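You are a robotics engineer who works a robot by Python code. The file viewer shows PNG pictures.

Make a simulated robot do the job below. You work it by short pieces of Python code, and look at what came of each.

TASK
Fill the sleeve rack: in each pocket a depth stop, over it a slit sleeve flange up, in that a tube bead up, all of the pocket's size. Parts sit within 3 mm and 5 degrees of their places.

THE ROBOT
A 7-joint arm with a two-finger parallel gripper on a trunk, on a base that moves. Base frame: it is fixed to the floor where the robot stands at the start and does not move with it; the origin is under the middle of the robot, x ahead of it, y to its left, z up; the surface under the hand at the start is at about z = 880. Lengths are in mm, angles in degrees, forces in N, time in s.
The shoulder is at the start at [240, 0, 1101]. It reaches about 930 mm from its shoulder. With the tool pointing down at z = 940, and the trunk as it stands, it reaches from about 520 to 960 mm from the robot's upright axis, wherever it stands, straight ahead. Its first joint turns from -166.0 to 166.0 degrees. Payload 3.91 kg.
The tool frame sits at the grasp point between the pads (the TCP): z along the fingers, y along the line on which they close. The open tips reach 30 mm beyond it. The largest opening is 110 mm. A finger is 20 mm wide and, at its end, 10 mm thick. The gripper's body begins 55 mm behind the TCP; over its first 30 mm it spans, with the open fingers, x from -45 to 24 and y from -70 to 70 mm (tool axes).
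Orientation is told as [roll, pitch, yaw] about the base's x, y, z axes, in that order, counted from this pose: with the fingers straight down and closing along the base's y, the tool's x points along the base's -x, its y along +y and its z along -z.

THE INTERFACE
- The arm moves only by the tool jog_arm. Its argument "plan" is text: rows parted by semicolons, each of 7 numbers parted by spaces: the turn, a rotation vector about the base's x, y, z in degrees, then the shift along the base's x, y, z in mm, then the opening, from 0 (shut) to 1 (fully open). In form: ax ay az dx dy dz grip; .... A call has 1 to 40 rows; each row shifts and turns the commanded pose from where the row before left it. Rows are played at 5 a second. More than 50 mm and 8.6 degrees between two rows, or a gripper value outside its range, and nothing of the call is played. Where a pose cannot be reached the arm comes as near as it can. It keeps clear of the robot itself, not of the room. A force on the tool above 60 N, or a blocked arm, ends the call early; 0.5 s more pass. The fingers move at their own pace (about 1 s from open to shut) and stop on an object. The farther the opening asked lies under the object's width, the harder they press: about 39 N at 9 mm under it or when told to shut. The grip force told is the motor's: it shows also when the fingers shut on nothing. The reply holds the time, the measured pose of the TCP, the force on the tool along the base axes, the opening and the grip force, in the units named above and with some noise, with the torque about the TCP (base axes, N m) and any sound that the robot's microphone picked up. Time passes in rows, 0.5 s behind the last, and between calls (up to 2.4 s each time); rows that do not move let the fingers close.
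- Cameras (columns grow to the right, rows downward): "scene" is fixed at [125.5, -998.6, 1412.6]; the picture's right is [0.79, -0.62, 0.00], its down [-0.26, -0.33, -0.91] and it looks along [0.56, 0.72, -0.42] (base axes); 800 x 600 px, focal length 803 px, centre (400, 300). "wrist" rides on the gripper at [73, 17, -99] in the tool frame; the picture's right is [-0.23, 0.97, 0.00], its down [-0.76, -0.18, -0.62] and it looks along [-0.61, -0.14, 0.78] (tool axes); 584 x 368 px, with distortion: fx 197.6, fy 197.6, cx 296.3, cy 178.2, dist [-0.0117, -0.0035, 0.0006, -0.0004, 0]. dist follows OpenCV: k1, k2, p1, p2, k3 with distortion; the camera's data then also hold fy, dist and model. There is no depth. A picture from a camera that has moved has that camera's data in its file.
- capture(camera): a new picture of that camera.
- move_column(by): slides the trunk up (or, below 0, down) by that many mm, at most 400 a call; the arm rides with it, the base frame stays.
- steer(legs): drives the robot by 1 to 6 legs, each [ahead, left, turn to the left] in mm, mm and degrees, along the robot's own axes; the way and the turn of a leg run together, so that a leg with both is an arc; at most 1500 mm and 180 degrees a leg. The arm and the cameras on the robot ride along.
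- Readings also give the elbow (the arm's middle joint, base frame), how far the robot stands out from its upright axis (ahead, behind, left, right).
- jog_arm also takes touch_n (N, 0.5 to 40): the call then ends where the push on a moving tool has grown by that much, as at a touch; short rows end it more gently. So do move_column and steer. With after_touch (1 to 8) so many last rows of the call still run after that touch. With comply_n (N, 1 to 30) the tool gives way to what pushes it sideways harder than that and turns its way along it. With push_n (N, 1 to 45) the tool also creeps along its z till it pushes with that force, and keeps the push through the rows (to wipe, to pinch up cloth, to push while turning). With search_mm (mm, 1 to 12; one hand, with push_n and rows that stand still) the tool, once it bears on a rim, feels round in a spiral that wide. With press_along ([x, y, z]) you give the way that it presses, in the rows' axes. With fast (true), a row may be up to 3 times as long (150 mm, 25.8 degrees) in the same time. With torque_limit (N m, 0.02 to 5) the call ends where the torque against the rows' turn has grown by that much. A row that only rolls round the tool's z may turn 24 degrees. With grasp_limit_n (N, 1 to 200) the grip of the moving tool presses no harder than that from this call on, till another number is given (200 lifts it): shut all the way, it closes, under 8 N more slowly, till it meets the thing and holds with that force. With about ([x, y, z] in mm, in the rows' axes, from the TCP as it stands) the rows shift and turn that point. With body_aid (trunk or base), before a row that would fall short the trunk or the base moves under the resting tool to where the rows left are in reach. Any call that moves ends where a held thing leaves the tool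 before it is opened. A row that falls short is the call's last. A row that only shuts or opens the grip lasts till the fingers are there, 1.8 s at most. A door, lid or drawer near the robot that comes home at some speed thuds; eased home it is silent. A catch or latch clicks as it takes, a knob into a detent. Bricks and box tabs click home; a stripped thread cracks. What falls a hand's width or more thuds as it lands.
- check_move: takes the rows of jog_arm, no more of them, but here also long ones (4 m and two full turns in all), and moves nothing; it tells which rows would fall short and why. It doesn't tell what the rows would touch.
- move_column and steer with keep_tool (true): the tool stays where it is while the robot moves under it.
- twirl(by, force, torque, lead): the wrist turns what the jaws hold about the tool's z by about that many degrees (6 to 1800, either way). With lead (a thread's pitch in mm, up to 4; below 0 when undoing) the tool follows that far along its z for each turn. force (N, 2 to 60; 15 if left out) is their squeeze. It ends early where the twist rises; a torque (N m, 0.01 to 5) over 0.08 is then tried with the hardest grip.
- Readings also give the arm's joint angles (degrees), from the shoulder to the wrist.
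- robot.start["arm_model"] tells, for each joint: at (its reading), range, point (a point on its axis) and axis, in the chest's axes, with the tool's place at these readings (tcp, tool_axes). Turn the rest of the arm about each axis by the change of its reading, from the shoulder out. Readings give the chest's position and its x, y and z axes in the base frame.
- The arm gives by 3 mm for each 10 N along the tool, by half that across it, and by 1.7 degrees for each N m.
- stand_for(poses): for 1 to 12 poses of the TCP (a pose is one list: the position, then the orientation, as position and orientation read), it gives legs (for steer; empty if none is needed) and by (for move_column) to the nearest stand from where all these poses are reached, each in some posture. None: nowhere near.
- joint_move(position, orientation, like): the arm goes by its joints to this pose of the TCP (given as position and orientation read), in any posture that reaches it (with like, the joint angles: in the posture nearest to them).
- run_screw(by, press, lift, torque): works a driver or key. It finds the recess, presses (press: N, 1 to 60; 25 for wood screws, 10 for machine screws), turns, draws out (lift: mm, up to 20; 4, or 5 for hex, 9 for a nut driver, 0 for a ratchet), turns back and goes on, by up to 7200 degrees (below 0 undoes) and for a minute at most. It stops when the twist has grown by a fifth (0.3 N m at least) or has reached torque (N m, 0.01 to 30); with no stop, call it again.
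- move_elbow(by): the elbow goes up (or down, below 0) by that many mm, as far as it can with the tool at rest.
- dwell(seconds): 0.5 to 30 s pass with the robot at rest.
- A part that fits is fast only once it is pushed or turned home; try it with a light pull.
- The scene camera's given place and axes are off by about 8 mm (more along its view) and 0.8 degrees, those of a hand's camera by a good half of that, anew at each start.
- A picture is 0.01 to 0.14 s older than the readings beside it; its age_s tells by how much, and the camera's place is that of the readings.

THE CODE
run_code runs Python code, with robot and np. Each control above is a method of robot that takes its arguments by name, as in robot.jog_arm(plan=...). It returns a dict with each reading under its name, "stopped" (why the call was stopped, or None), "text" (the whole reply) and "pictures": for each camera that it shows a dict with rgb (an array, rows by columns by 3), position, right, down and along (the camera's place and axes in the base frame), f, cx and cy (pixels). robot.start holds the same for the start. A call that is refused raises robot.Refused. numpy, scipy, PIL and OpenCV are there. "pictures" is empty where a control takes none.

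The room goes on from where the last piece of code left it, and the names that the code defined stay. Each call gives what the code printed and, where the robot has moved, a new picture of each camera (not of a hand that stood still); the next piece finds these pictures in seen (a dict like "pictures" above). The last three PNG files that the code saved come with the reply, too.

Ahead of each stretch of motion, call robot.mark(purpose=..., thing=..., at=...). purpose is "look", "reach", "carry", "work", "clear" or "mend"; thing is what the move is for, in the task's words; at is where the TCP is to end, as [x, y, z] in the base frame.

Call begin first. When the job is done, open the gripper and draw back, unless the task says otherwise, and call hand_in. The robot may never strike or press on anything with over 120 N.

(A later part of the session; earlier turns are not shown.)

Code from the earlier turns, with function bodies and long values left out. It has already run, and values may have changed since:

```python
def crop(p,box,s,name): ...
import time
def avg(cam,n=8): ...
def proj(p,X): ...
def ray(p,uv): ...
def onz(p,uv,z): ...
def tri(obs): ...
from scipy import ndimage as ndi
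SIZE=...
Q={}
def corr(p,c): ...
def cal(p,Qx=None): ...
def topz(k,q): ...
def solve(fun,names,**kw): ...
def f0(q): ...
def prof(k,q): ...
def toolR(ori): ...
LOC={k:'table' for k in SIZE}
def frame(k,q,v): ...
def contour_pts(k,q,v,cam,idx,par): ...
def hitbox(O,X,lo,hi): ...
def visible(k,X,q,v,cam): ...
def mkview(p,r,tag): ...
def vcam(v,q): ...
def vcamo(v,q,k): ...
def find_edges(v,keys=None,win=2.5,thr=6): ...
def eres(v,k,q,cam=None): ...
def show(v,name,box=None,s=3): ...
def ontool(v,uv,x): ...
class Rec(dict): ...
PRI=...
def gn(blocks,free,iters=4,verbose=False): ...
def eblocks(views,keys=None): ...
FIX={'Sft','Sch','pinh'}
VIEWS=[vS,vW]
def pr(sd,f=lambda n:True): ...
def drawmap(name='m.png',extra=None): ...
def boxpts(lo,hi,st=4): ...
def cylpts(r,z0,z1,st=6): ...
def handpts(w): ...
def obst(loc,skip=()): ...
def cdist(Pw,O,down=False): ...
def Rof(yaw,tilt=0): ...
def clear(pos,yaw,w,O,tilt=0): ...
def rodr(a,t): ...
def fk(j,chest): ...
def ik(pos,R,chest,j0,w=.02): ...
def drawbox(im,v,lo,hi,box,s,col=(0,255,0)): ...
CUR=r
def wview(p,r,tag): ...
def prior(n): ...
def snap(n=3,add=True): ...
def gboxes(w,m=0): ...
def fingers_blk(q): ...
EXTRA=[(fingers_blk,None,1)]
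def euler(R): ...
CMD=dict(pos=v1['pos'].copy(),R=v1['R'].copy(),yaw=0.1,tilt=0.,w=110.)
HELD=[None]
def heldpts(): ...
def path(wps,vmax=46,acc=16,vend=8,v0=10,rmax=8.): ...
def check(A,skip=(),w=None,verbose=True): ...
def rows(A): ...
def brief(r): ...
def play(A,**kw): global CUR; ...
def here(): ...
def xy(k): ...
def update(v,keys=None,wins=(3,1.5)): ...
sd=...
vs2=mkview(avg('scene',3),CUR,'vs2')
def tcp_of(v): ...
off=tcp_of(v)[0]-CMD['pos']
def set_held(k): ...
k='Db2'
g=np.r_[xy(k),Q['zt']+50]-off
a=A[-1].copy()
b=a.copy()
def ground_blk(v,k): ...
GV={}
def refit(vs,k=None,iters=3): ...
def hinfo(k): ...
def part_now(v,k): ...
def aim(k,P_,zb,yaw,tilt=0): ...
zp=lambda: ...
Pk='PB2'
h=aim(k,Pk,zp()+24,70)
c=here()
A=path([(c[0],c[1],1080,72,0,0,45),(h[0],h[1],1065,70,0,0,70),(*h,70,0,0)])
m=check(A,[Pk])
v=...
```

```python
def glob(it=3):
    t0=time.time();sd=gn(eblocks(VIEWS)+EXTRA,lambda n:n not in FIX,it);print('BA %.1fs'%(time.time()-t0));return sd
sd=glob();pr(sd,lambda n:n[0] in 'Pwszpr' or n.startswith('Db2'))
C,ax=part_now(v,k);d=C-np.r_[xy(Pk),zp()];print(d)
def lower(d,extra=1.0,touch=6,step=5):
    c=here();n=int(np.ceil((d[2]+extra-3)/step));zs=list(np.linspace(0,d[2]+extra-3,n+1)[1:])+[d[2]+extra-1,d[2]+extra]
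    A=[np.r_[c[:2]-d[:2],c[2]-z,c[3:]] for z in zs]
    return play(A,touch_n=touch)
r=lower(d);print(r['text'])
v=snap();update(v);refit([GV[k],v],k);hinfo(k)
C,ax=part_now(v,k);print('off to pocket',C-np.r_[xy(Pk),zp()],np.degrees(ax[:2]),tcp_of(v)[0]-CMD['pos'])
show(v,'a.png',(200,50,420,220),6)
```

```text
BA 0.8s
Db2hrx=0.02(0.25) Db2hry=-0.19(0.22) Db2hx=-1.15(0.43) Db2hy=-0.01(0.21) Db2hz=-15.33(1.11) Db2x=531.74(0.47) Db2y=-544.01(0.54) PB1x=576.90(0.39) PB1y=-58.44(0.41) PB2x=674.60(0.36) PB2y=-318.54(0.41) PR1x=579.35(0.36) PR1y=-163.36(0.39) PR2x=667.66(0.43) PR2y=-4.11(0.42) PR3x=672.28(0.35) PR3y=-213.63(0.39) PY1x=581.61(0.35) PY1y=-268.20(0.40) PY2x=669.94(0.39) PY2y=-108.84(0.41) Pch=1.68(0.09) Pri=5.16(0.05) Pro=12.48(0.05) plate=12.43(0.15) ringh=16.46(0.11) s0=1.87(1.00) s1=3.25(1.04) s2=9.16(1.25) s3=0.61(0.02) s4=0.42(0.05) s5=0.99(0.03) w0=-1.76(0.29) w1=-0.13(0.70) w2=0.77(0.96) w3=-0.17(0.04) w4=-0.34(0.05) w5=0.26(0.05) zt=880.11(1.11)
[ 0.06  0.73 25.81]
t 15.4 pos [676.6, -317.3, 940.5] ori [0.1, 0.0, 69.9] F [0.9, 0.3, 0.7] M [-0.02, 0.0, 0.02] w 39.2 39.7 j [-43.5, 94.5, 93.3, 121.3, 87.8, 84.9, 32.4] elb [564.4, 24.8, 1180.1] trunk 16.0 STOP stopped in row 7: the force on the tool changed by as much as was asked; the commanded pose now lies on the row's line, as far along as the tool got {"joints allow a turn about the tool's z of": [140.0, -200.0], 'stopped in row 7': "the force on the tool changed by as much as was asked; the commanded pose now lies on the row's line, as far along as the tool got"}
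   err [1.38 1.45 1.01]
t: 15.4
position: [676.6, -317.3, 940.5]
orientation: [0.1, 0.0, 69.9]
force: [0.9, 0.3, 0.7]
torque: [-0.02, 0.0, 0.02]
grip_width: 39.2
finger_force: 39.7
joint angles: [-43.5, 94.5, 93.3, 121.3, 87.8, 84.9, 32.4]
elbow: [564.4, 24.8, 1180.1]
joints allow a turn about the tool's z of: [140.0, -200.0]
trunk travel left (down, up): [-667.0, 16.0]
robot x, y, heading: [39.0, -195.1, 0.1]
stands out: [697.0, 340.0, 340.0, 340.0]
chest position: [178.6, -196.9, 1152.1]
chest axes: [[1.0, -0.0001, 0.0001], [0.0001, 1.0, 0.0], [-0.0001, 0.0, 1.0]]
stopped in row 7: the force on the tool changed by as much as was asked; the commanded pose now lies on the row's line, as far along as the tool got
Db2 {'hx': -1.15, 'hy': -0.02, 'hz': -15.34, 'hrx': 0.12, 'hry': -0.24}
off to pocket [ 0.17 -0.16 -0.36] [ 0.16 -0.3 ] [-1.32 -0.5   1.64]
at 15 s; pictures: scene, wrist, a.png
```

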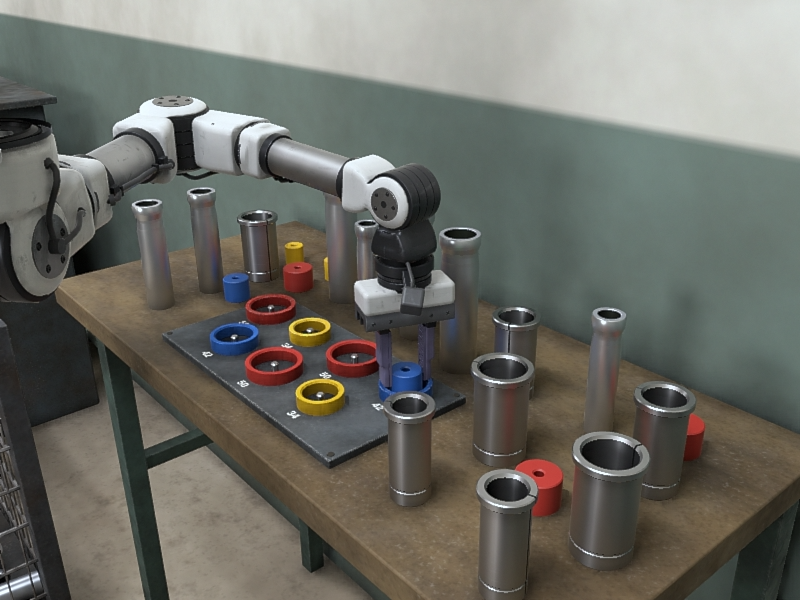

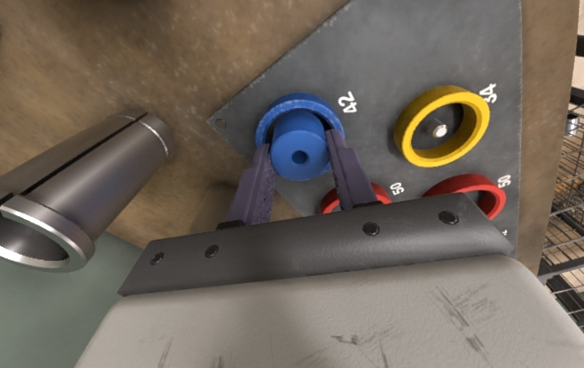

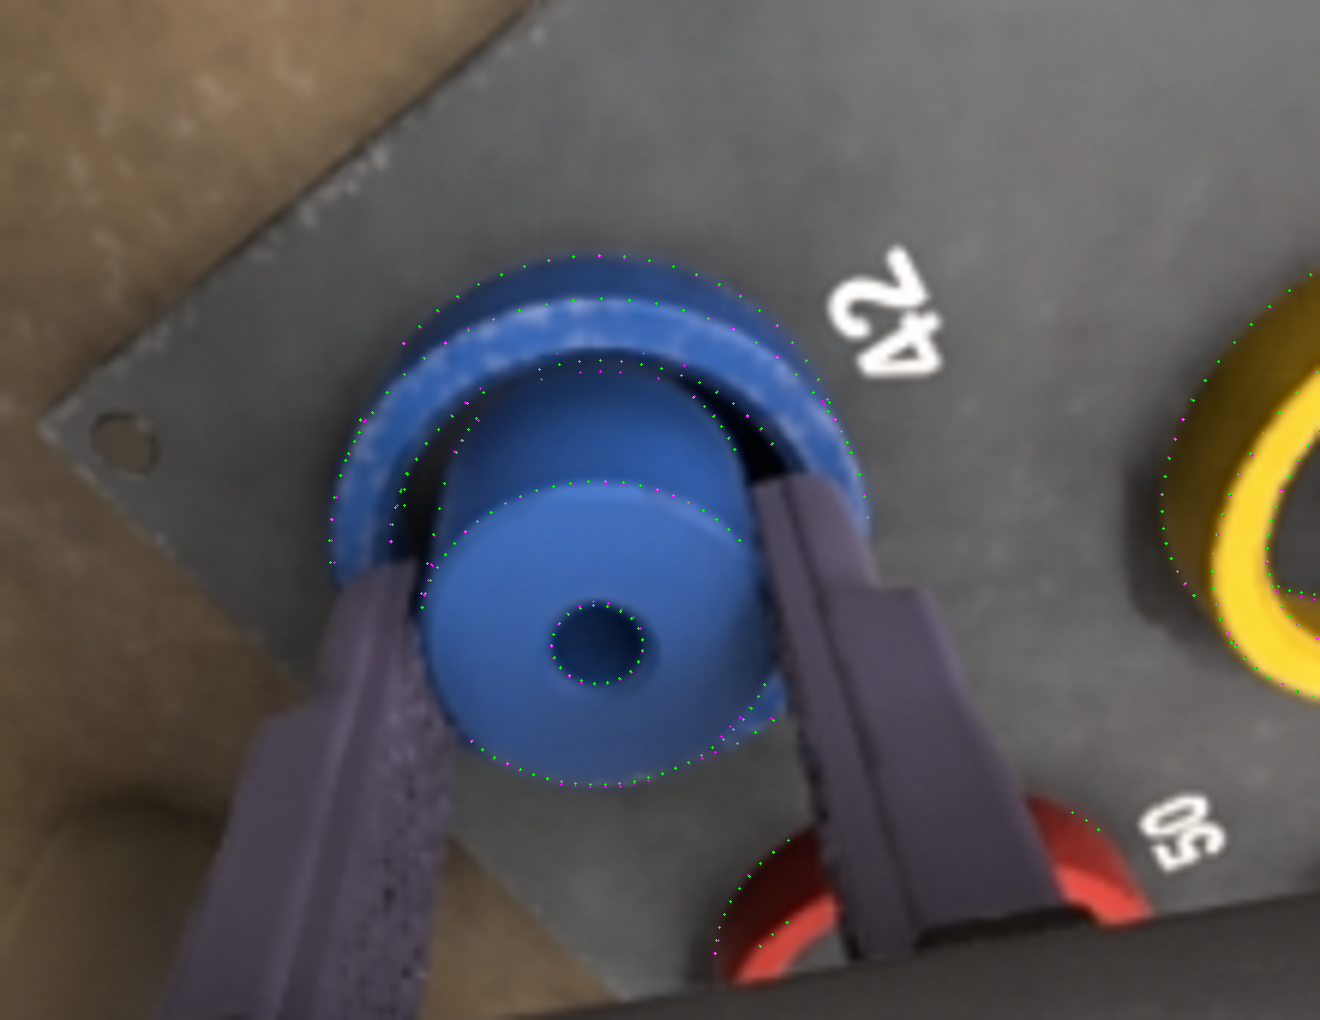

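```python
def anchor(v,rot=True):
    p,R,_,_=tcp_of(v);CMD['pos']=p.copy()
    if rot: CMD['R']=R.copy()
def samples(A):
    B=np.vstack([here(),A]);t=np.arange(0,len(B)-1+1e-6,1/3)
    X=np.stack([np.interp(t,np.arange(len(B)),B[:,c]) for c in range(6)],1)
    return ndi.uniform_filter1d(X,5,axis=0,mode='nearest')
def cl_at(x,O,hp):
    R=Rof(x[3],x[4]);ww=CUR['grip_width']+2 if HELD[0] else x[5]
    a=cdist(x[:3]+handpts(2*round(ww/2))[::2]@R.T,O)
    b=cdist(x[:3]+hp@R.T,O) if len(hp) else (999,None)
    return a,b
def plan(goal,skip=(),vias=(None,),need=22,up0=12,up1=12,zmax=1300,verbose=True):
    """shortest lift - travel - sink path that keeps clear"""
    c=here();g=np.array(goal,float);O=obst(LOC,skip);hp=heldpts()
    ends=[]
    for e in(c,g):
        u=[cl_at(e+[0,0,dz,0,0,0],O,hp) for dz in range(0,200,10)]
        ends.append((min(a[0] for a,b in u),min(b[0] for a,b in u)))
    cand=[]
    for via in vias:
        for z1 in np.arange(c[2]+up0,max(zmax,c[2]+up0+1),15):
            for z2 in np.arange(g[2]+up1,max(zmax,g[2]+up1+1),15):
                pts=[np.r_[c[:2],z1]]+([np.r_[p[:2],0] for p in via] if via else [])+[np.r_[g[:2],z2]]
                pts=np.array(pts);s=np.r_[0,np.cumsum(np.linalg.norm(np.diff(pts[:,:2],axis=0),axis=1))];u=s/s[-1];pts[:,2]=z1+(z2-z1)*u
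                L=z1-c[2]+z2-g[2]+np.hypot(s[-1],z2-z1)
                W=[(*p,*(c[3:]+(g[3:]-c[3:])*t),55) for p,t in zip(pts,u)]+[tuple(g)]
                cand.append((L,W))
    cand.sort(key=lambda t:t[0]);last=.5
    for L,W in cand:
        A=path(W);X=samples(A);ok=True
        for i in np.argsort(abs(np.arange(len(X))/len(X)-last)):
            x=X[i];a,b=cl_at(x,O,hp);d0=np.linalg.norm(x[:2]-c[:2]);d1=np.linalg.norm(x[:2]-g[:2])
            na=min(need,ends[0][0]-1.5+.12*d0,ends[1][0]-1.5+.12*d1);nb=min(need,ends[0][1]-1.5+.12*d0,ends[1][1]-1.5+.12*d1)
            if a[0]<na or b[0]<nb: ok=False;last=i/len(X);break
        if ok:
            if verbose: print('way',[np.round(w[:3]).tolist() for w in W],'ends',ends);check(A,skip)
            return A
    raise RuntimeError('no path')
def armcheck(A,j0=None):
    j=np.array(j0 if j0 is not None else CUR['joint angles']);ch=np.array(CUR['chest position']);O=obst(LOC);m=(999,None);em=0;lim=999
    for a in list(A[::2])+[A[-1]]:
        j,e=ik(a[:3],Rof(a[3],a[4]),ch,j);p=fk(j,ch)[2];em=max(em,e)
        d=cdist(np.vstack([np.linspace(p[1],p[3],20),np.linspace(p[3],p[5],20)]),O)
        if d[0]<m[0]: m=d
    print('arm axis clearance',m,'ik err %.1f'%em,'end joints',j.round(0));return m[0]
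def go(A,**kw):
    t=robot.check_move(plan=rows(A))['text']
    if 'every row is in reach' not in t: raise RuntimeError(t)
    if armcheck(A)<62: raise RuntimeError('arm near a part')
    r=play(A,**kw)
    if r['stopped']: raise RuntimeError(r['stopped'])
NAME=lambda k:{'D':'depth stop','S':'slit sleeve','T':'tube'}[k[0]]+f' {SIZE[k]}'
fl=lambda x:[round(float(a),1) for a in x[:3]]
def release(k,Pk,w,up):
    c=here();robot.mark(purpose='clear',thing=NAME(k),at=fl(c+[0,0,up,0,0,0]))
    HELD[0]=None;LOC[k]=Pk;Q.update({k+'px':0.,k+'py':0.,k+'pz':0.})
    o=c.copy();o[5]=w;CMD['w']=w
    A=np.vstack([o,path([(*(c[:3]+[0,0,up]),c[3],c[4],w)],vend=25)]);play(A)
def gpose(k,yaw,tilt=0,dz=None):
    R=Rof(yaw,tilt)
    if k[0]=='D': return np.r_[xy(k),Q['zt']+27.5+(dz or 0)]-R[:,2]*23
    return np.r_[xy(k),Q['zt']+prof(k,Q)[0]+dz]
def look(keys=None):
    v=snap();update(v);anchor(v);return v
def reach(k,yaw,w,tilt=0,dz=None,hov=50,**kw):
    g=gpose(k,yaw,tilt,dz);A=plan((*(g+[0,0,hov]),yaw,tilt,w),**kw)
    robot.mark(purpose='reach',thing=NAME(k),at=fl(g));go(A)
    v=snap();update(v);o=xy(k);glob(2);find_edges(v,win=1.5);glob(1);print('part moved in fit by',xy(k)-o,'tcp off',tcp_of(v)[0]-CMD['pos'],'res',np.median(abs(eres(v,k,Q))).round(2),len(v['E'][k]['idx']));anchor(v)
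    print('grasp clearance',clear(gpose(k,yaw,tilt,dz),yaw,w,obst(LOC,[k]),tilt))
    return v
anchor(v,False)
release('Db2','PB2',58,30)
v=reach('Dr2',70,66);show(v,'a.png',(0,0,584,300),2.7)
```

```text
t 17.1 pos [675.4, -318.2, 971.9] ori [0.1, 0.0, 69.9] F [0.1, -1.1, -0.6] M [-0.02, -0.01, 0.0] w 58.1 0.0 j [-43.8, 96.6, 89.8, 121.1, 84.1, 86.9, 32.8] elb [563.0, 25.4, 1195.5] trunk 16.0   {"joints allow a turn about the tool's z of": [140.0, -210.0]}
   err [ 0.12 -0.4  -0.24]
way [[675.0, -318.0, 1044.0], [655.0, -556.0, 1038.0], [655.0, -556.0, 981.0]] ends [(20.6, 999), (40.3, 999)]
rows 12 hand clearance (18.8, 'S3') row 7 held (999, None) row 0
arm axis clearance (150.5, 'T6') ik err 0.0 end joints [-6. 99. 92. 99. 82. 86. 17.]
t 19.9 pos [657.4, -556.3, 982.2] ori [-0.2, -0.1, 70.1] F [0.9, 0.4, 1.0] M [0.01, 0.01, 0.01] w 64.2 0.0 j [-6.0, 99.5, 93.2, 99.1, 81.3, 85.4, 17.4] elb [635.2, -194.6, 1208.7] trunk 16.0   {"joints allow a turn about the tool's z of": [150.0, -200.0]}
   err [ 2.26 -0.37  1.59]
BA 0.6s
BA 0.3s
part moved in fit by [ 0.06 -0.19] tcp off [1.84 0.63 0.91] res 0.22 114
grasp clearance (14.3, 'S3')
at 20 s; pictures: scene, wrist, a.png
```

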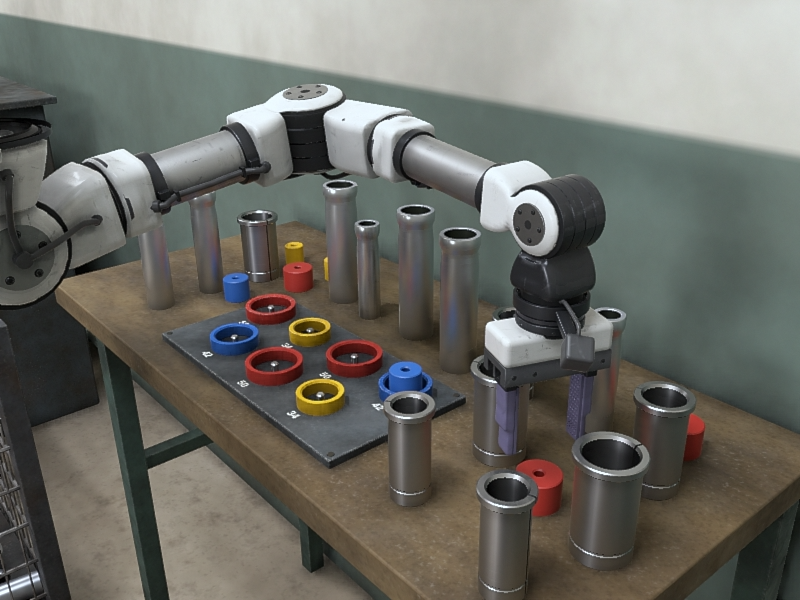

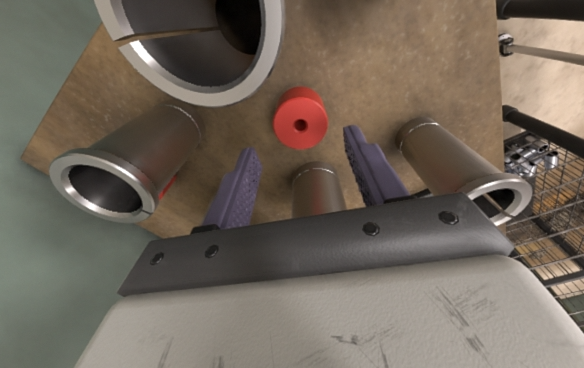

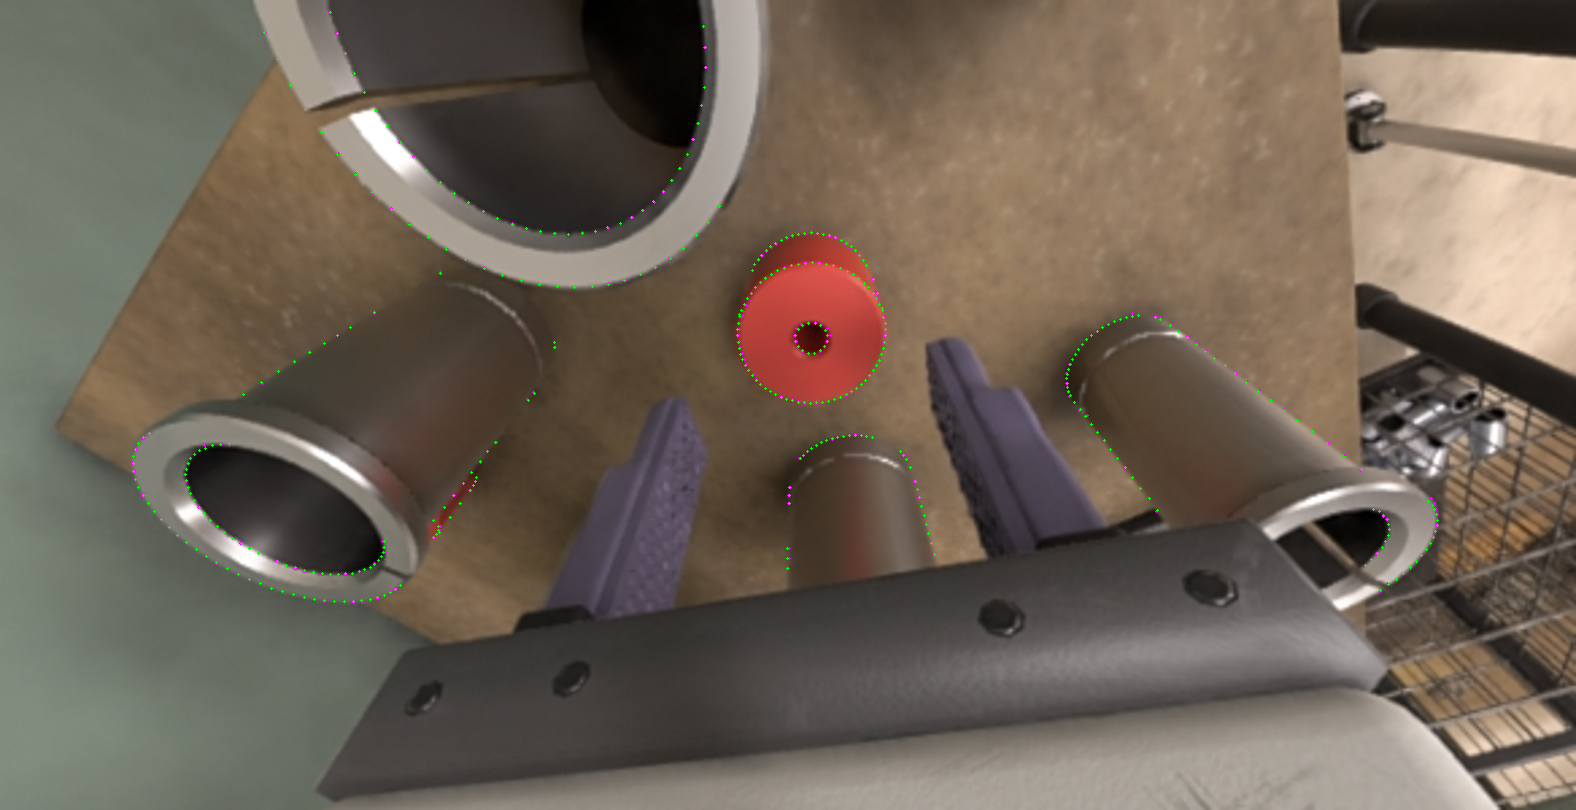

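```python
_path=path
def path(wps,**kw):
    A=_path(wps,**kw);w0=CMD['w'];w1=A[-1,5]
    A[:,5]=np.where(abs(A[:,5]-w0)>=.3*abs(w1-w0),w1,w0);return A
def grasp(k,dz=None):
    c=here();g=gpose(k,c[3],c[4],dz)
    A=path([(g[0],g[1],(g[2]+c[2])/2+8,*c[3:],12),(*g,*c[3:])],vmax=24,acc=11,vend=5)
    if check(A,[k])<4: raise RuntimeError('tight')
    b=A[-1].copy();b[5]=0
    r=play(np.vstack([A,b]))
    if r['stopped']: raise RuntimeError(r['stopped'])
    HELD[0]=k;LOC[k]='held';Rn=CMD['R']@np.diag([-1.,1,-1]);t=Rn.T@(np.r_[xy(k),Q['zt']+prof(k,Q)[0]]-CMD['pos'])
    Q.update({k+'hx':t[0],k+'hy':0.,k+'hz':t[2],k+'hrx':0.,k+'hry':-c[4]});PRI[k+'hry']=(-c[4],.5)
    v=snap();update(v);GV[k]=v;EXTRA.append(ground_blk(v,k));refit([v],k);hinfo(k);anchor(v,False)
    print('res',np.median(abs(eres(v,k,Q))).round(2),len(v['E'][k]['idx']),'shift',part_now(v,k)[0][:2]-xy(k))
    return v
def heldpts():
    k=HELD[0]
    if not k: return np.zeros((0,3))
    h,_,_,(zo,ro),_=prof(k,Q);a=np.linspace(0,2*np.pi,36,endpoint=False)
    C,R=frame(k,Q,dict(loc=LOC,pos=np.zeros(3),R=np.eye(3)))
    return C+np.array([(np.interp(z,zo,ro)*np.cos(t),np.interp(z,zo,ro)*np.sin(t),z) for t in a for z in np.linspace(0,h-2,int(h/8))])@R.T
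def measure(k,Pk):
    v=snap();update(v);own={n[len(k):]:round(float(Q[n]),2) for n in Q if n.startswith(k+'h')}
    refit([GV[k],v],k);glob(1);print('this view alone',own);hinfo(k)
    C,ax=part_now(v,k);d=C-np.r_[xy(Pk),zp()+(Q['Dh'] if k[0]=='T' else 0)]
    print('off to seat',d,'lean',np.degrees(ax[:2]),'tcp off',tcp_of(v)[0]-CMD['pos'],'res',np.median(abs(eres(v,k,Q))).round(2));anchor(v,False)
    return v,d
def carry(k,Pk,yaw,above,**kw):
    tilt=CMD['tilt'];h=aim(k,Pk,zp()+above,yaw,tilt);A=plan((*h,yaw,tilt,0),**kw)
    robot.mark(purpose='carry',thing=NAME(k),at=fl(aim(k,Pk,zp()+(Q['Dh'] if k[0]=='T' else 0),yaw,tilt)));go(A)
    return measure(k,Pk)
k,Pk='Dr2','PR1'
v=grasp(k)
assert abs(CUR['grip_width']-47.2)<1.5
v,d=carry(k,Pk,50,23);show(v,'a.png',(200,50,420,220),5)
```

```text
rows 5 hand clearance (14.3, 'S3') row 4 held (999, None) row 0
t 22.3 pos [654.1, -557.7, 930.0] ori [0.1, -0.1, 70.1] F [0.2, 0.2, 0.0] M [-0.01, -0.03, -0.02] w 47.2 38.7 j [-5.2, 95.9, 97.5, 99.2, 85.2, 81.9, 16.6] elb [639.8, -199.4, 1183.9] trunk 16.0   {"joints allow a turn about the tool's z of": [150.0, -190.0]}
   err [-1.11 -1.58 -0.45]
Dr2 {'hx': 0.93, 'hy': 0.0, 'hz': -15.8, 'hrx': -0.09, 'hry': -0.2}
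res 0.15 104 shift [-0.58  0.61]
way [[654.0, -557.0, 1092.0], [579.0, -164.0, 993.0], [579.0, -164.0, 966.0]] ends [(15.1, 28.5), (31.0, 6.4)]
rows 17 hand clearance (15.3, 'S3') row 0 held (6.4, 'PR1') row 16
arm axis clearance (162.3, 'T6') ik err 0.0 end joints [-77.  91.  86. 142.  87.  92.  65.]
t 26.1 pos [578.9, -163.5, 964.7] ori [0.2, 0.1, 49.8] F [1.3, -0.3, -1.0] M [0.01, -0.02, 0.03] w 47.2 38.9 j [-77.4, 90.0, 86.3, 141.9, 86.9, 92.4, 65.6] elb [394.9, 144.9, 1154.5] trunk 16.0   {"joints allow a turn about the tool's z of": [100.0, -240.0]}
   err [ 0.21  0.68 -1.11]
BA 0.3s
this view alone {'hx': 0.72, 'hy': 0.07, 'hz': -15.37, 'hrx': -0.02, 'hry': -0.23}
Dr2 {'hx': 0.88, 'hy': 0.03, 'hz': -15.76, 'hrx': -0.05, 'hry': -0.21}
off to seat [-1.05  0.83 21.62] lean [ 0.13 -0.11] tcp off [-0.69  0.82 -1.46] res 0.12
at 26 s; pictures: scene, wrist, a.png
```

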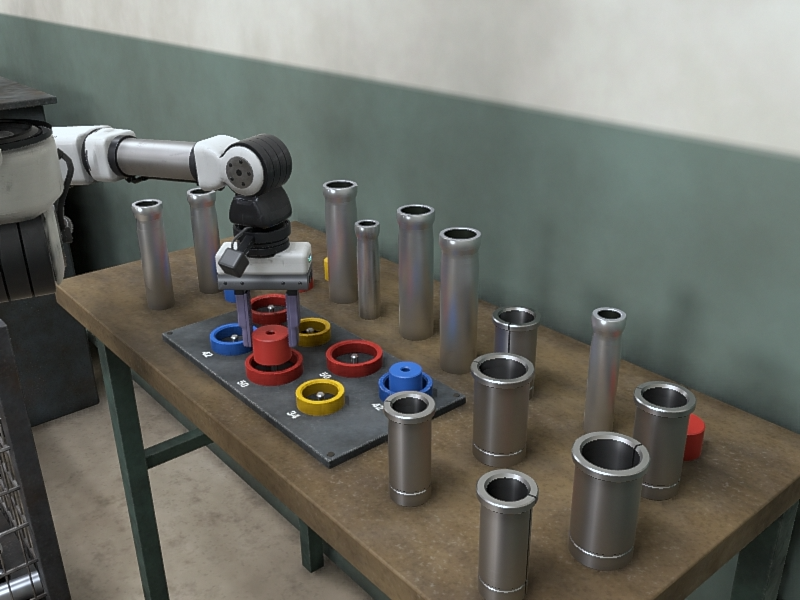

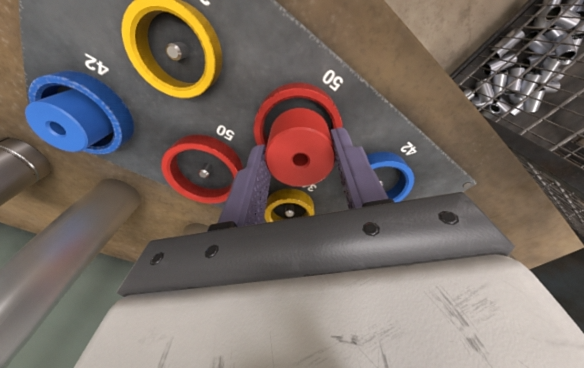

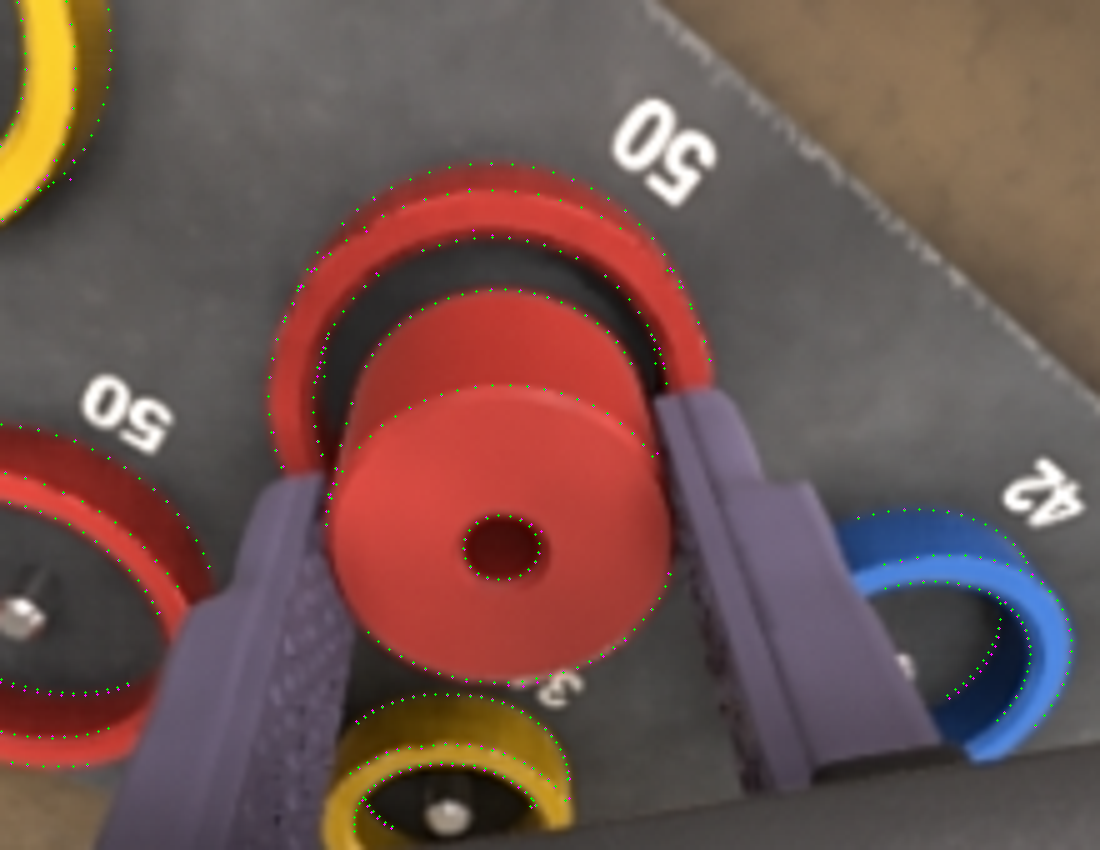

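```python
def seat(k,Pk,d,**kw):
    r=lower(d,**kw);v,d=measure(k,Pk)
    if abs(d[2])>1.2 or np.hypot(*d[:2])>1.5: show(v,'a.png',(200,50,420,220),5);raise RuntimeError('not seated')
    return v,d
def brief(r): print('t',r['t'],'pos',r['position'],'ori',r['orientation'],'F',r['force'],'M',r['torque'],'w',r['grip_width'],r['finger_force'],'j',np.round(r['joint angles']).astype(int).tolist(),'elbz',r['elbow'][2],'trunk',r['trunk travel left (down, up)'][1],(r['stopped'] or '')[:70],{k:x for k,x in r.items() if k not in robot.start and not k.startswith(('joints allow','stopped'))})
v,d=seat(k,Pk,d)
release(k,Pk,66,30)
v=reach('Dr3',25,66);show(v,'a.png',(0,0,584,300),2.4)
```

```text
t 27.6 pos [578.2, -164.5, 942.9] ori [0.2, 0.0, 49.8] F [0.6, 2.0, -0.9] M [0.13, -0.05, 0.0] w 47.2 38.7 j [-77, 89, 90, 142, 91, 91, 65] elbz 1143.9 trunk 16.0  {}
   err [-0.85 -0.31  1.17]
BA 0.4s
this view alone {'hx': 0.66, 'hy': 0.13, 'hz': -15.26, 'hrx': 0.13, 'hry': -0.36}
Dr2 {'hx': 0.87, 'hy': 0.02, 'hz': -15.74, 'hrx': 0.06, 'hry': -0.35}
off to seat [-0.26 -0.32 -0.09] lean [ 0.01 -0.48] tcp off [-0.43 -0.51  0.85] res 0.12
t 29.4 pos [576.9, -166.3, 971.9] ori [0.1, -0.1, 50.0] F [0.3, 0.0, -0.3] M [0.01, -0.01, 0.0] w 66.3 0.1 j [-77, 91, 85, 142, 86, 93, 65] elbz 1159.6 trunk 16.0  {}
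   err [-1.72 -1.6  -0.68]
way [[579.0, -165.0, 1000.0], [848.0, -594.0, 1112.0], [848.0, -594.0, 980.0]] ends [(21.2, 999), (18.2, 999)]
rows 19 hand clearance (18.2, 'T7') row 18 held (999, None) row 0
arm axis clearance (153.2, 'T7') ik err 0.0 end joints [13. 93. 91. 44. 87. 92. 98.]
t 33.7 pos [847.7, -594.3, 980.1] ori [0.1, -0.2, 24.9] F [0.4, 0.8, 0.5] M [0.0, 0.0, -0.01] w 66.3 0.1 j [13, 94, 92, 44, 87, 92, 98] elbz 1171.6 trunk 16.0  {}
   err [-0.06 -0.13 -0.15]
BA 0.8s
BA 0.4s
part moved in fit by [-0.32 -0.24] tcp off [ 0.26  0.57 -0.52] res 0.14 108
grasp clearance (16.9, 'T7')
at 34 s; pictures: scene, wrist, a.png
```

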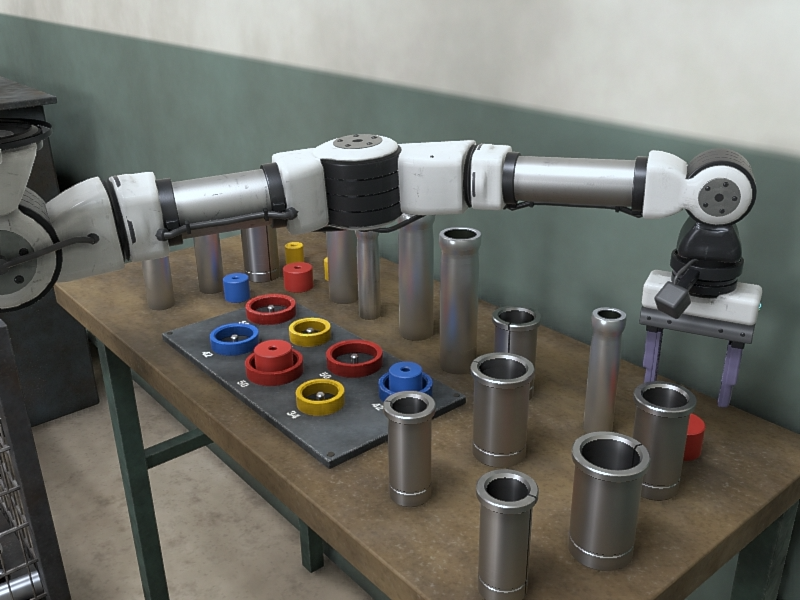

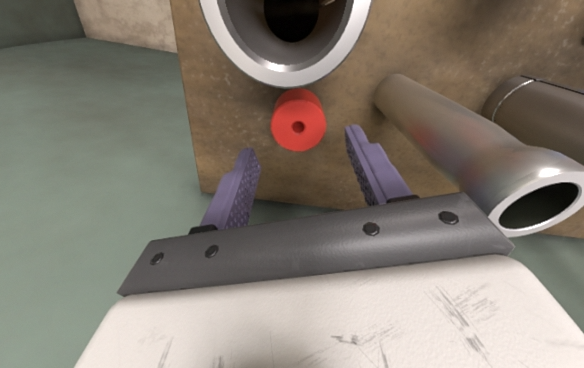

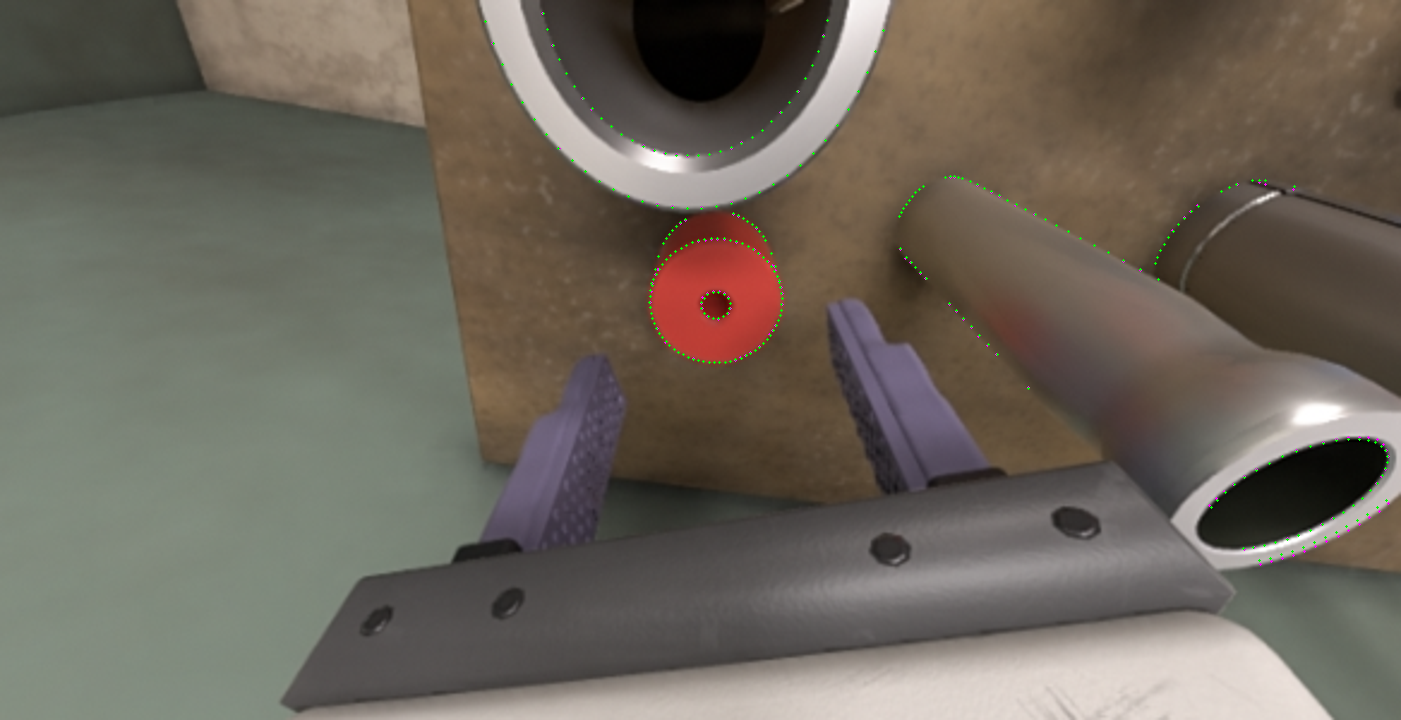

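```python
k,Pk='Dr3','PR3'
v=grasp(k)
assert abs(CUR['grip_width']-47.2)<1.5
v,d=carry(k,Pk,30,24,vias=(None,[(690,-330)]));assert np.hypot(*d[:2])<3
v,d=seat(k,Pk,d,extra=1.3);show(v,'a.png',(200,50,420,220),4)
for kk in('Dy2','Dy1'):
    for y in(15,20,25,30,35,40):
        g=gpose(kk,y);print(kk,y,clear(g,y,48,obst(LOC,[kk])),[ik(g+[0,0,dz],Rof(y),np.array(CUR['chest position']),np.array(CUR['joint angles']))[0][6].round() for dz in(0,150)])
```

```text
rows 5 hand clearance (16.5, 'T7') row 0 held (999, None) row 0
t 36.3 pos [847.2, -595.6, 929.1] ori [0.0, 0.3, 25.0] F [-0.1, -0.4, 0.1] M [0.02, 0.0, -0.01] w 47.4 38.8 j [13, 90, 93, 44, 88, 88, 98] elbz 1149.1 trunk 16.0  {}
   err [-0.24 -1.2  -1.13]
Dr3 {'hx': 0.23, 'hy': 0.04, 'hz': -15.89, 'hrx': 0.01, 'hry': -0.28}
res 0.09 45 shift [ 0.46 -0.95]
way [[848.0, -595.0, 1152.0], [690.0, -330.0, 1037.0], [672.0, -214.0, 994.0], [672.0, -214.0, 967.0]] ends [(18.0, 27.7), (32.2, 7.4)]
rows 19 hand clearance (18.0, 'T7') row 0 held (7.4, 'PR3') row 18
arm axis clearance (121.3, 'T7') ik err 0.0 end joints [-60.  91.  87. 126.  88.  91.  85.]
t 40.6 pos [672.3, -212.3, 966.5] ori [0.1, 0.4, 29.8] F [0.3, 0.5, -1.1] M [-0.04, 0.02, -0.01] w 47.4 39.0 j [-60, 91, 87, 125, 87, 92, 86] elbz 1159.0 trunk 16.0  {}
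   err [ 0.25  1.7  -0.33]
BA 0.5s
this view alone {'hx': 0.05, 'hy': 0.07, 'hz': -15.65, 'hrx': -0.07, 'hry': -0.45}
Dr3 {'hx': 0.29, 'hy': 0.04, 'hz': -15.93, 'hrx': -0.04, 'hry': -0.46}
off to seat [-0.    0.86 23.77] lean [-0.05 -0.04] tcp off [ 0.17  1.   -0.23] res 0.09
t 42.1 pos [671.7, -214.6, 942.5] ori [0.1, 0.4, 29.7] F [0.4, 0.8, -1.4] M [0.06, 0.02, -0.01] w 47.4 39.1 j [-60, 89, 90, 125, 90, 90, 85] elbz 1144.6 trunk 16.0  {}
   err [-0.53 -0.74  0.97]
BA 0.5s
this view alone {'hx': 0.17, 'hy': 0.09, 'hz': -15.65, 'hrx': -0.05, 'hry': -0.51}
Dr3 {'hx': 0.29, 'hy': 0.04, 'hz': -15.94, 'hrx': -0.04, 'hry': -0.55}
off to seat [-0.17 -0.35 -0.28] lean [-0.11 -0.09] tcp off [-0.18 -0.37  0.99] res 0.1
Dy2 15 (4.4, 'T3') [np.float64(155.0), np.float64(156.0)]
Dy2 20 (8.4, 'T3') [np.float64(150.0), np.float64(151.0)]
Dy2 25 (13.1, 'T3') [np.float64(145.0), np.float64(146.0)]
Dy2 30 (17.8, 'T3') [np.float64(140.0), np.float64(141.0)]
Dy2 35 (17.1, 'Dr1') [np.float64(135.0), np.float64(136.0)]
Dy2 40 (13.1, 'T3') [np.float64(130.0), np.float64(131.0)]
Dy1 15 (17.8, 'S1') [np.float64(170.0), np.float64(170.0)]
Dy1 20 (17.0, 'S1') [np.float64(166.0), np.float64(168.0)]
Dy1 25 (15.6, 'S1') [np.float64(161.0), np.float64(163.0)]
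Dy1 30 (13.7, 'S1') [np.float64(156.0), np.float64(158.0)]
Dy1 35 (11.2, 'S1') [np.float64(151.0), np.float64(153.0)]
Dy1 40 (8.2, 'S1') [np.float64(146.0), np.float64(148.0)]
at 42 s; pictures: scene, wrist, a.png
```

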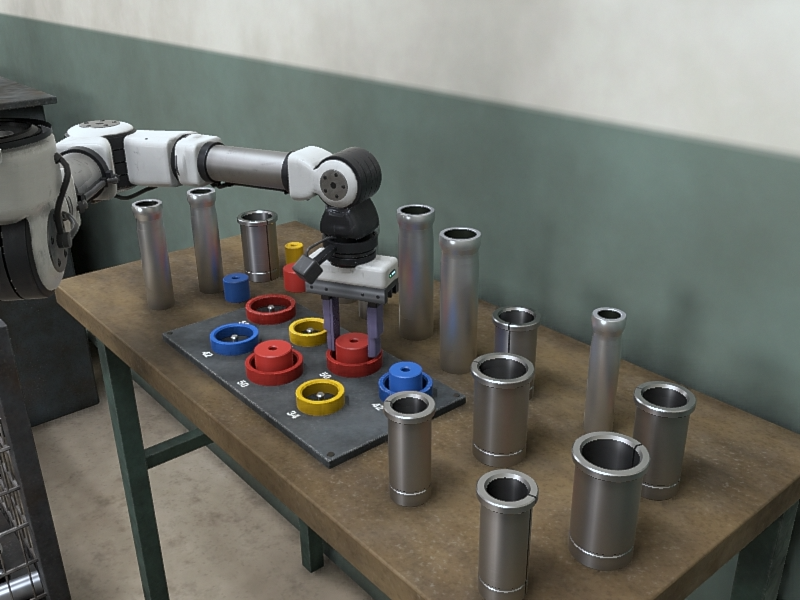

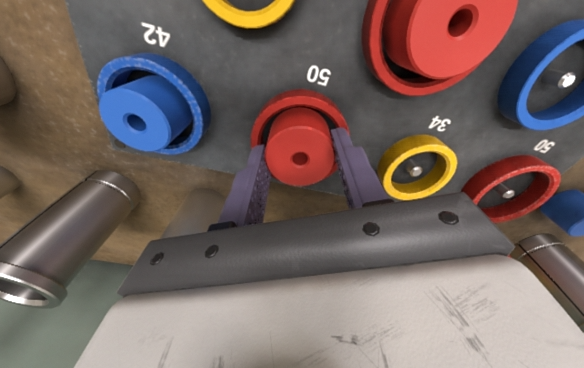

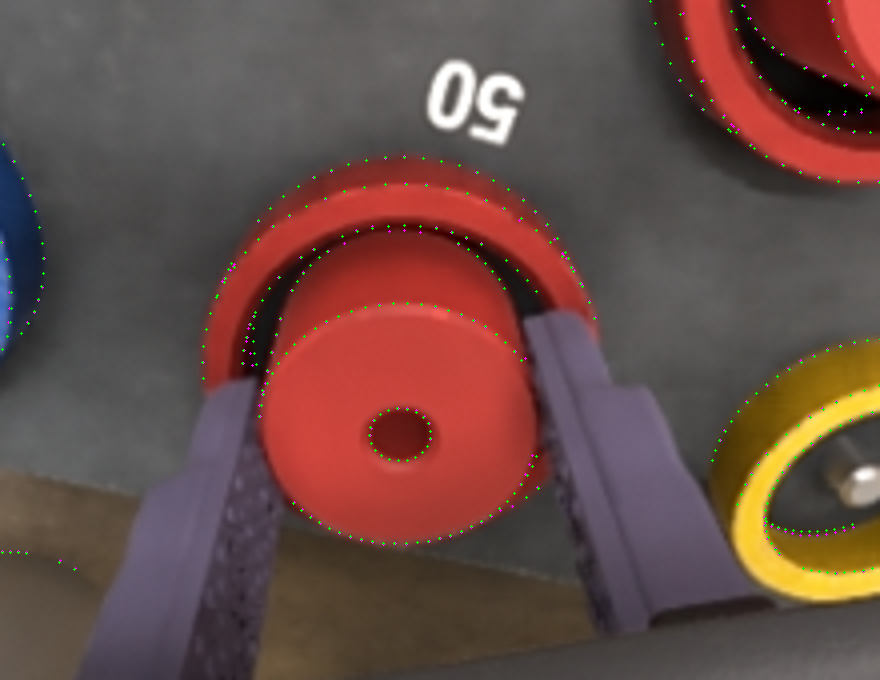

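```python
release(k,Pk,62,30)
v=reach('Dy2',32,50,vias=(None,[(700,20)],[(720,50)]));show(v,'a.png',(0,0,584,300),2.4)
```

```text
t 43.7 pos [674.2, -216.5, 970.9] ori [0.1, 0.3, 30.0] F [-0.3, -1.0, -0.3] M [0.02, -0.01, -0.04] w 62.4 0.1 j [-60, 91, 86, 125, 87, 93, 85] elbz 1156.7 trunk 16.0  {}
   err [ 2.15 -2.26 -1.62]
way [[672.0, -214.0, 1075.0], [839.0, 77.0, 1142.0], [839.0, 77.0, 980.0]] ends [(20.6, 999), (19.5, 999)]
rows 18 hand clearance (18.9, 'T3') row 8 held (999, None) row 0
arm axis clearance (119.2, 'T1') ik err 0.0 end joints [-62.  89.  84.  72.  92.  95. 138.]
t 47.6 pos [838.2, 74.8, 979.2] ori [0.1, 0.1, 31.9] F [-0.4, 0.4, 0.2] M [0.0, -0.01, 0.01] w 50.4 0.0 j [-62, 94, 91, 72, 86, 91, 138] elbz 1179.5 trunk 16.0  {}
   err [-0.86 -1.79 -0.88]
BA 0.8s
BA 0.4s
part moved in fit by [-0.18 -0.05] tcp off [-0.52 -0.96  0.31] res 0.16 92
grasp clearance (18.3, 'T3')
at 48 s; pictures: scene, wrist, a.png
```

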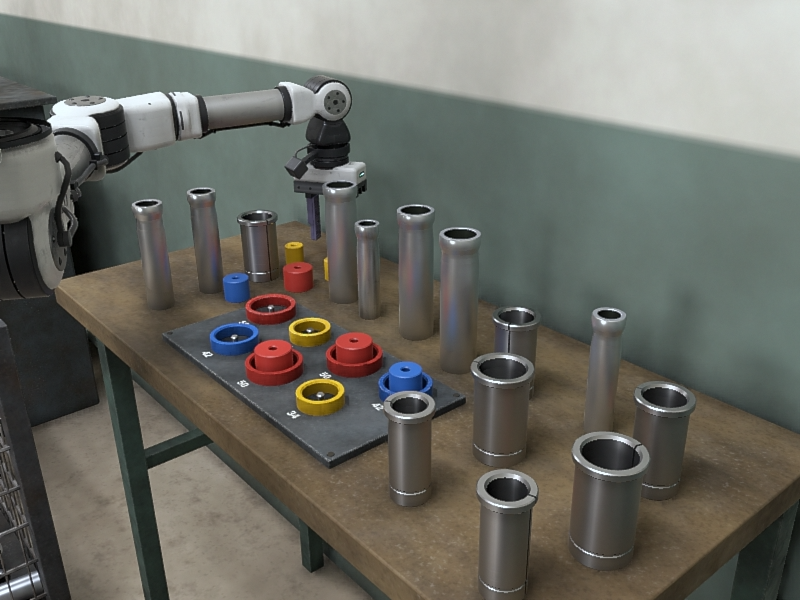

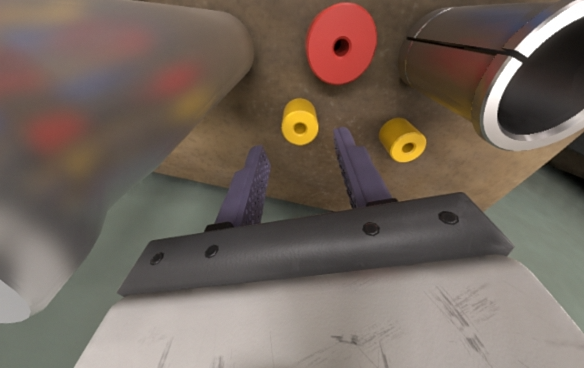

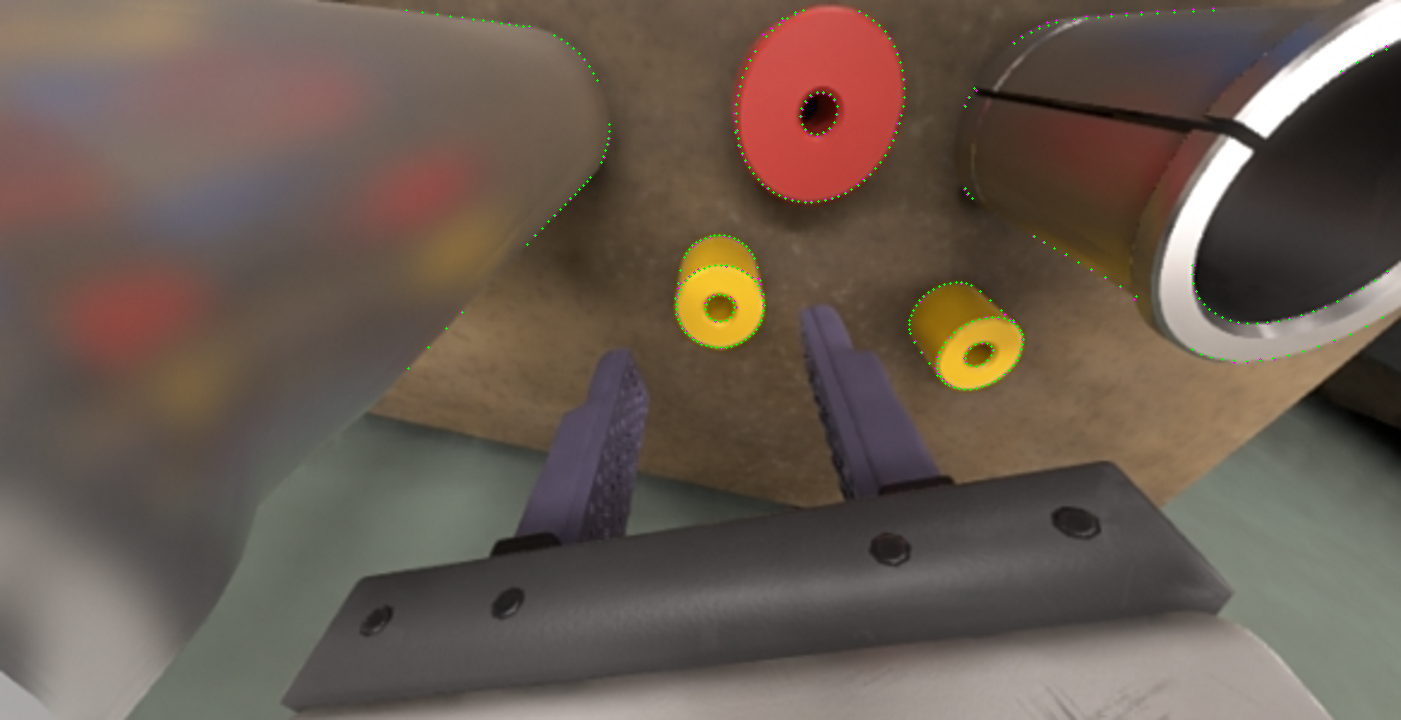

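```python
k,Pk='Dy2','PY1'
v=grasp(k)
assert abs(CUR['grip_width']-31.2)<1.5
v,d=carry(k,Pk,28,24,vias=(None,[(720,40)]));assert np.hypot(*d[:2])<3
v,d=seat(k,Pk,d,extra=1.3);show(v,'a.png',(200,50,420,220),4)
```

```text
rows 5 hand clearance (18.3, 'T3') row 2 held (999, None) row 0
t 49.8 pos [838.1, 76.9, 929.3] ori [0.1, 0.1, 31.9] F [-1.1, 1.1, 0.3] M [0.01, -0.02, -0.01] w 31.4 38.7 j [-62, 90, 94, 72, 88, 87, 138] elbz 1152.2 trunk 16.0  {}
   err [-0.77  0.37 -0.75]
Dy2 {'hx': 0.97, 'hy': -0.0, 'hz': -14.7, 'hrx': -0.0, 'hry': -0.39}
res 0.09 94 shift [0.13 0.12]
way [[838.0, 76.0, 1151.0], [720.0, 40.0, 1105.0], [581.0, -269.0, 978.0], [581.0, -269.0, 966.0]] ends [(17.5, 26.1), (31.0, 7.4)]
rows 20 hand clearance (17.5, 'T3') row 0 held (7.4, 'PY1') row 19
arm axis clearance (95.7, 'T3') ik err 0.0 end joints [-57. 100.  90. 141.  84.  82.  69.]
t 54.2 pos [580.6, -268.6, 965.9] ori [0.0, 0.0, 28.0] F [-0.5, -0.2, 0.0] M [0.01, -0.02, -0.02] w 31.4 39.8 j [-57, 101, 90, 140, 83, 81, 69] elbz 1222.3 trunk 16.0  {}
   err [0.09 0.23 0.35]
BA 0.5s
this view alone {'hx': 0.62, 'hy': 0.06, 'hz': -13.96, 'hrx': 0.01, 'hry': -0.36}
Dy2 {'hx': 0.96, 'hy': -0.0, 'hz': -14.63, 'hrx': 0.01, 'hry': -0.37}
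off to seat [ 0.33  0.41 24.14] lean [-0.24 -0.14] tcp off [0.39 0.5  0.01] res 0.12
t 55.8 pos [580.0, -269.0, 941.8] ori [0.0, 0.0, 28.0] F [0.7, -0.5, 3.2] M [0.01, 0.04, 0.01] w 31.4 39.2 j [-56, 100, 95, 140, 88, 80, 68] elbz 1210.1 trunk 16.0  {}
   err [-0.57 -0.26  1.68]
BA 0.6s
this view alone {'hx': 0.62, 'hy': 0.08, 'hz': -14.02, 'hrx': 0.18, 'hry': -0.24}
Dy2 {'hx': 0.98, 'hy': 0.0, 'hz': -14.64, 'hrx': 0.04, 'hry': -0.41}
off to seat [-0.13  0.12 -0.25] lean [-0.29 -0.17] tcp off [-0.23  0.13  1.03] res 0.09
at 56 s; pictures: scene, wrist, a.png
```

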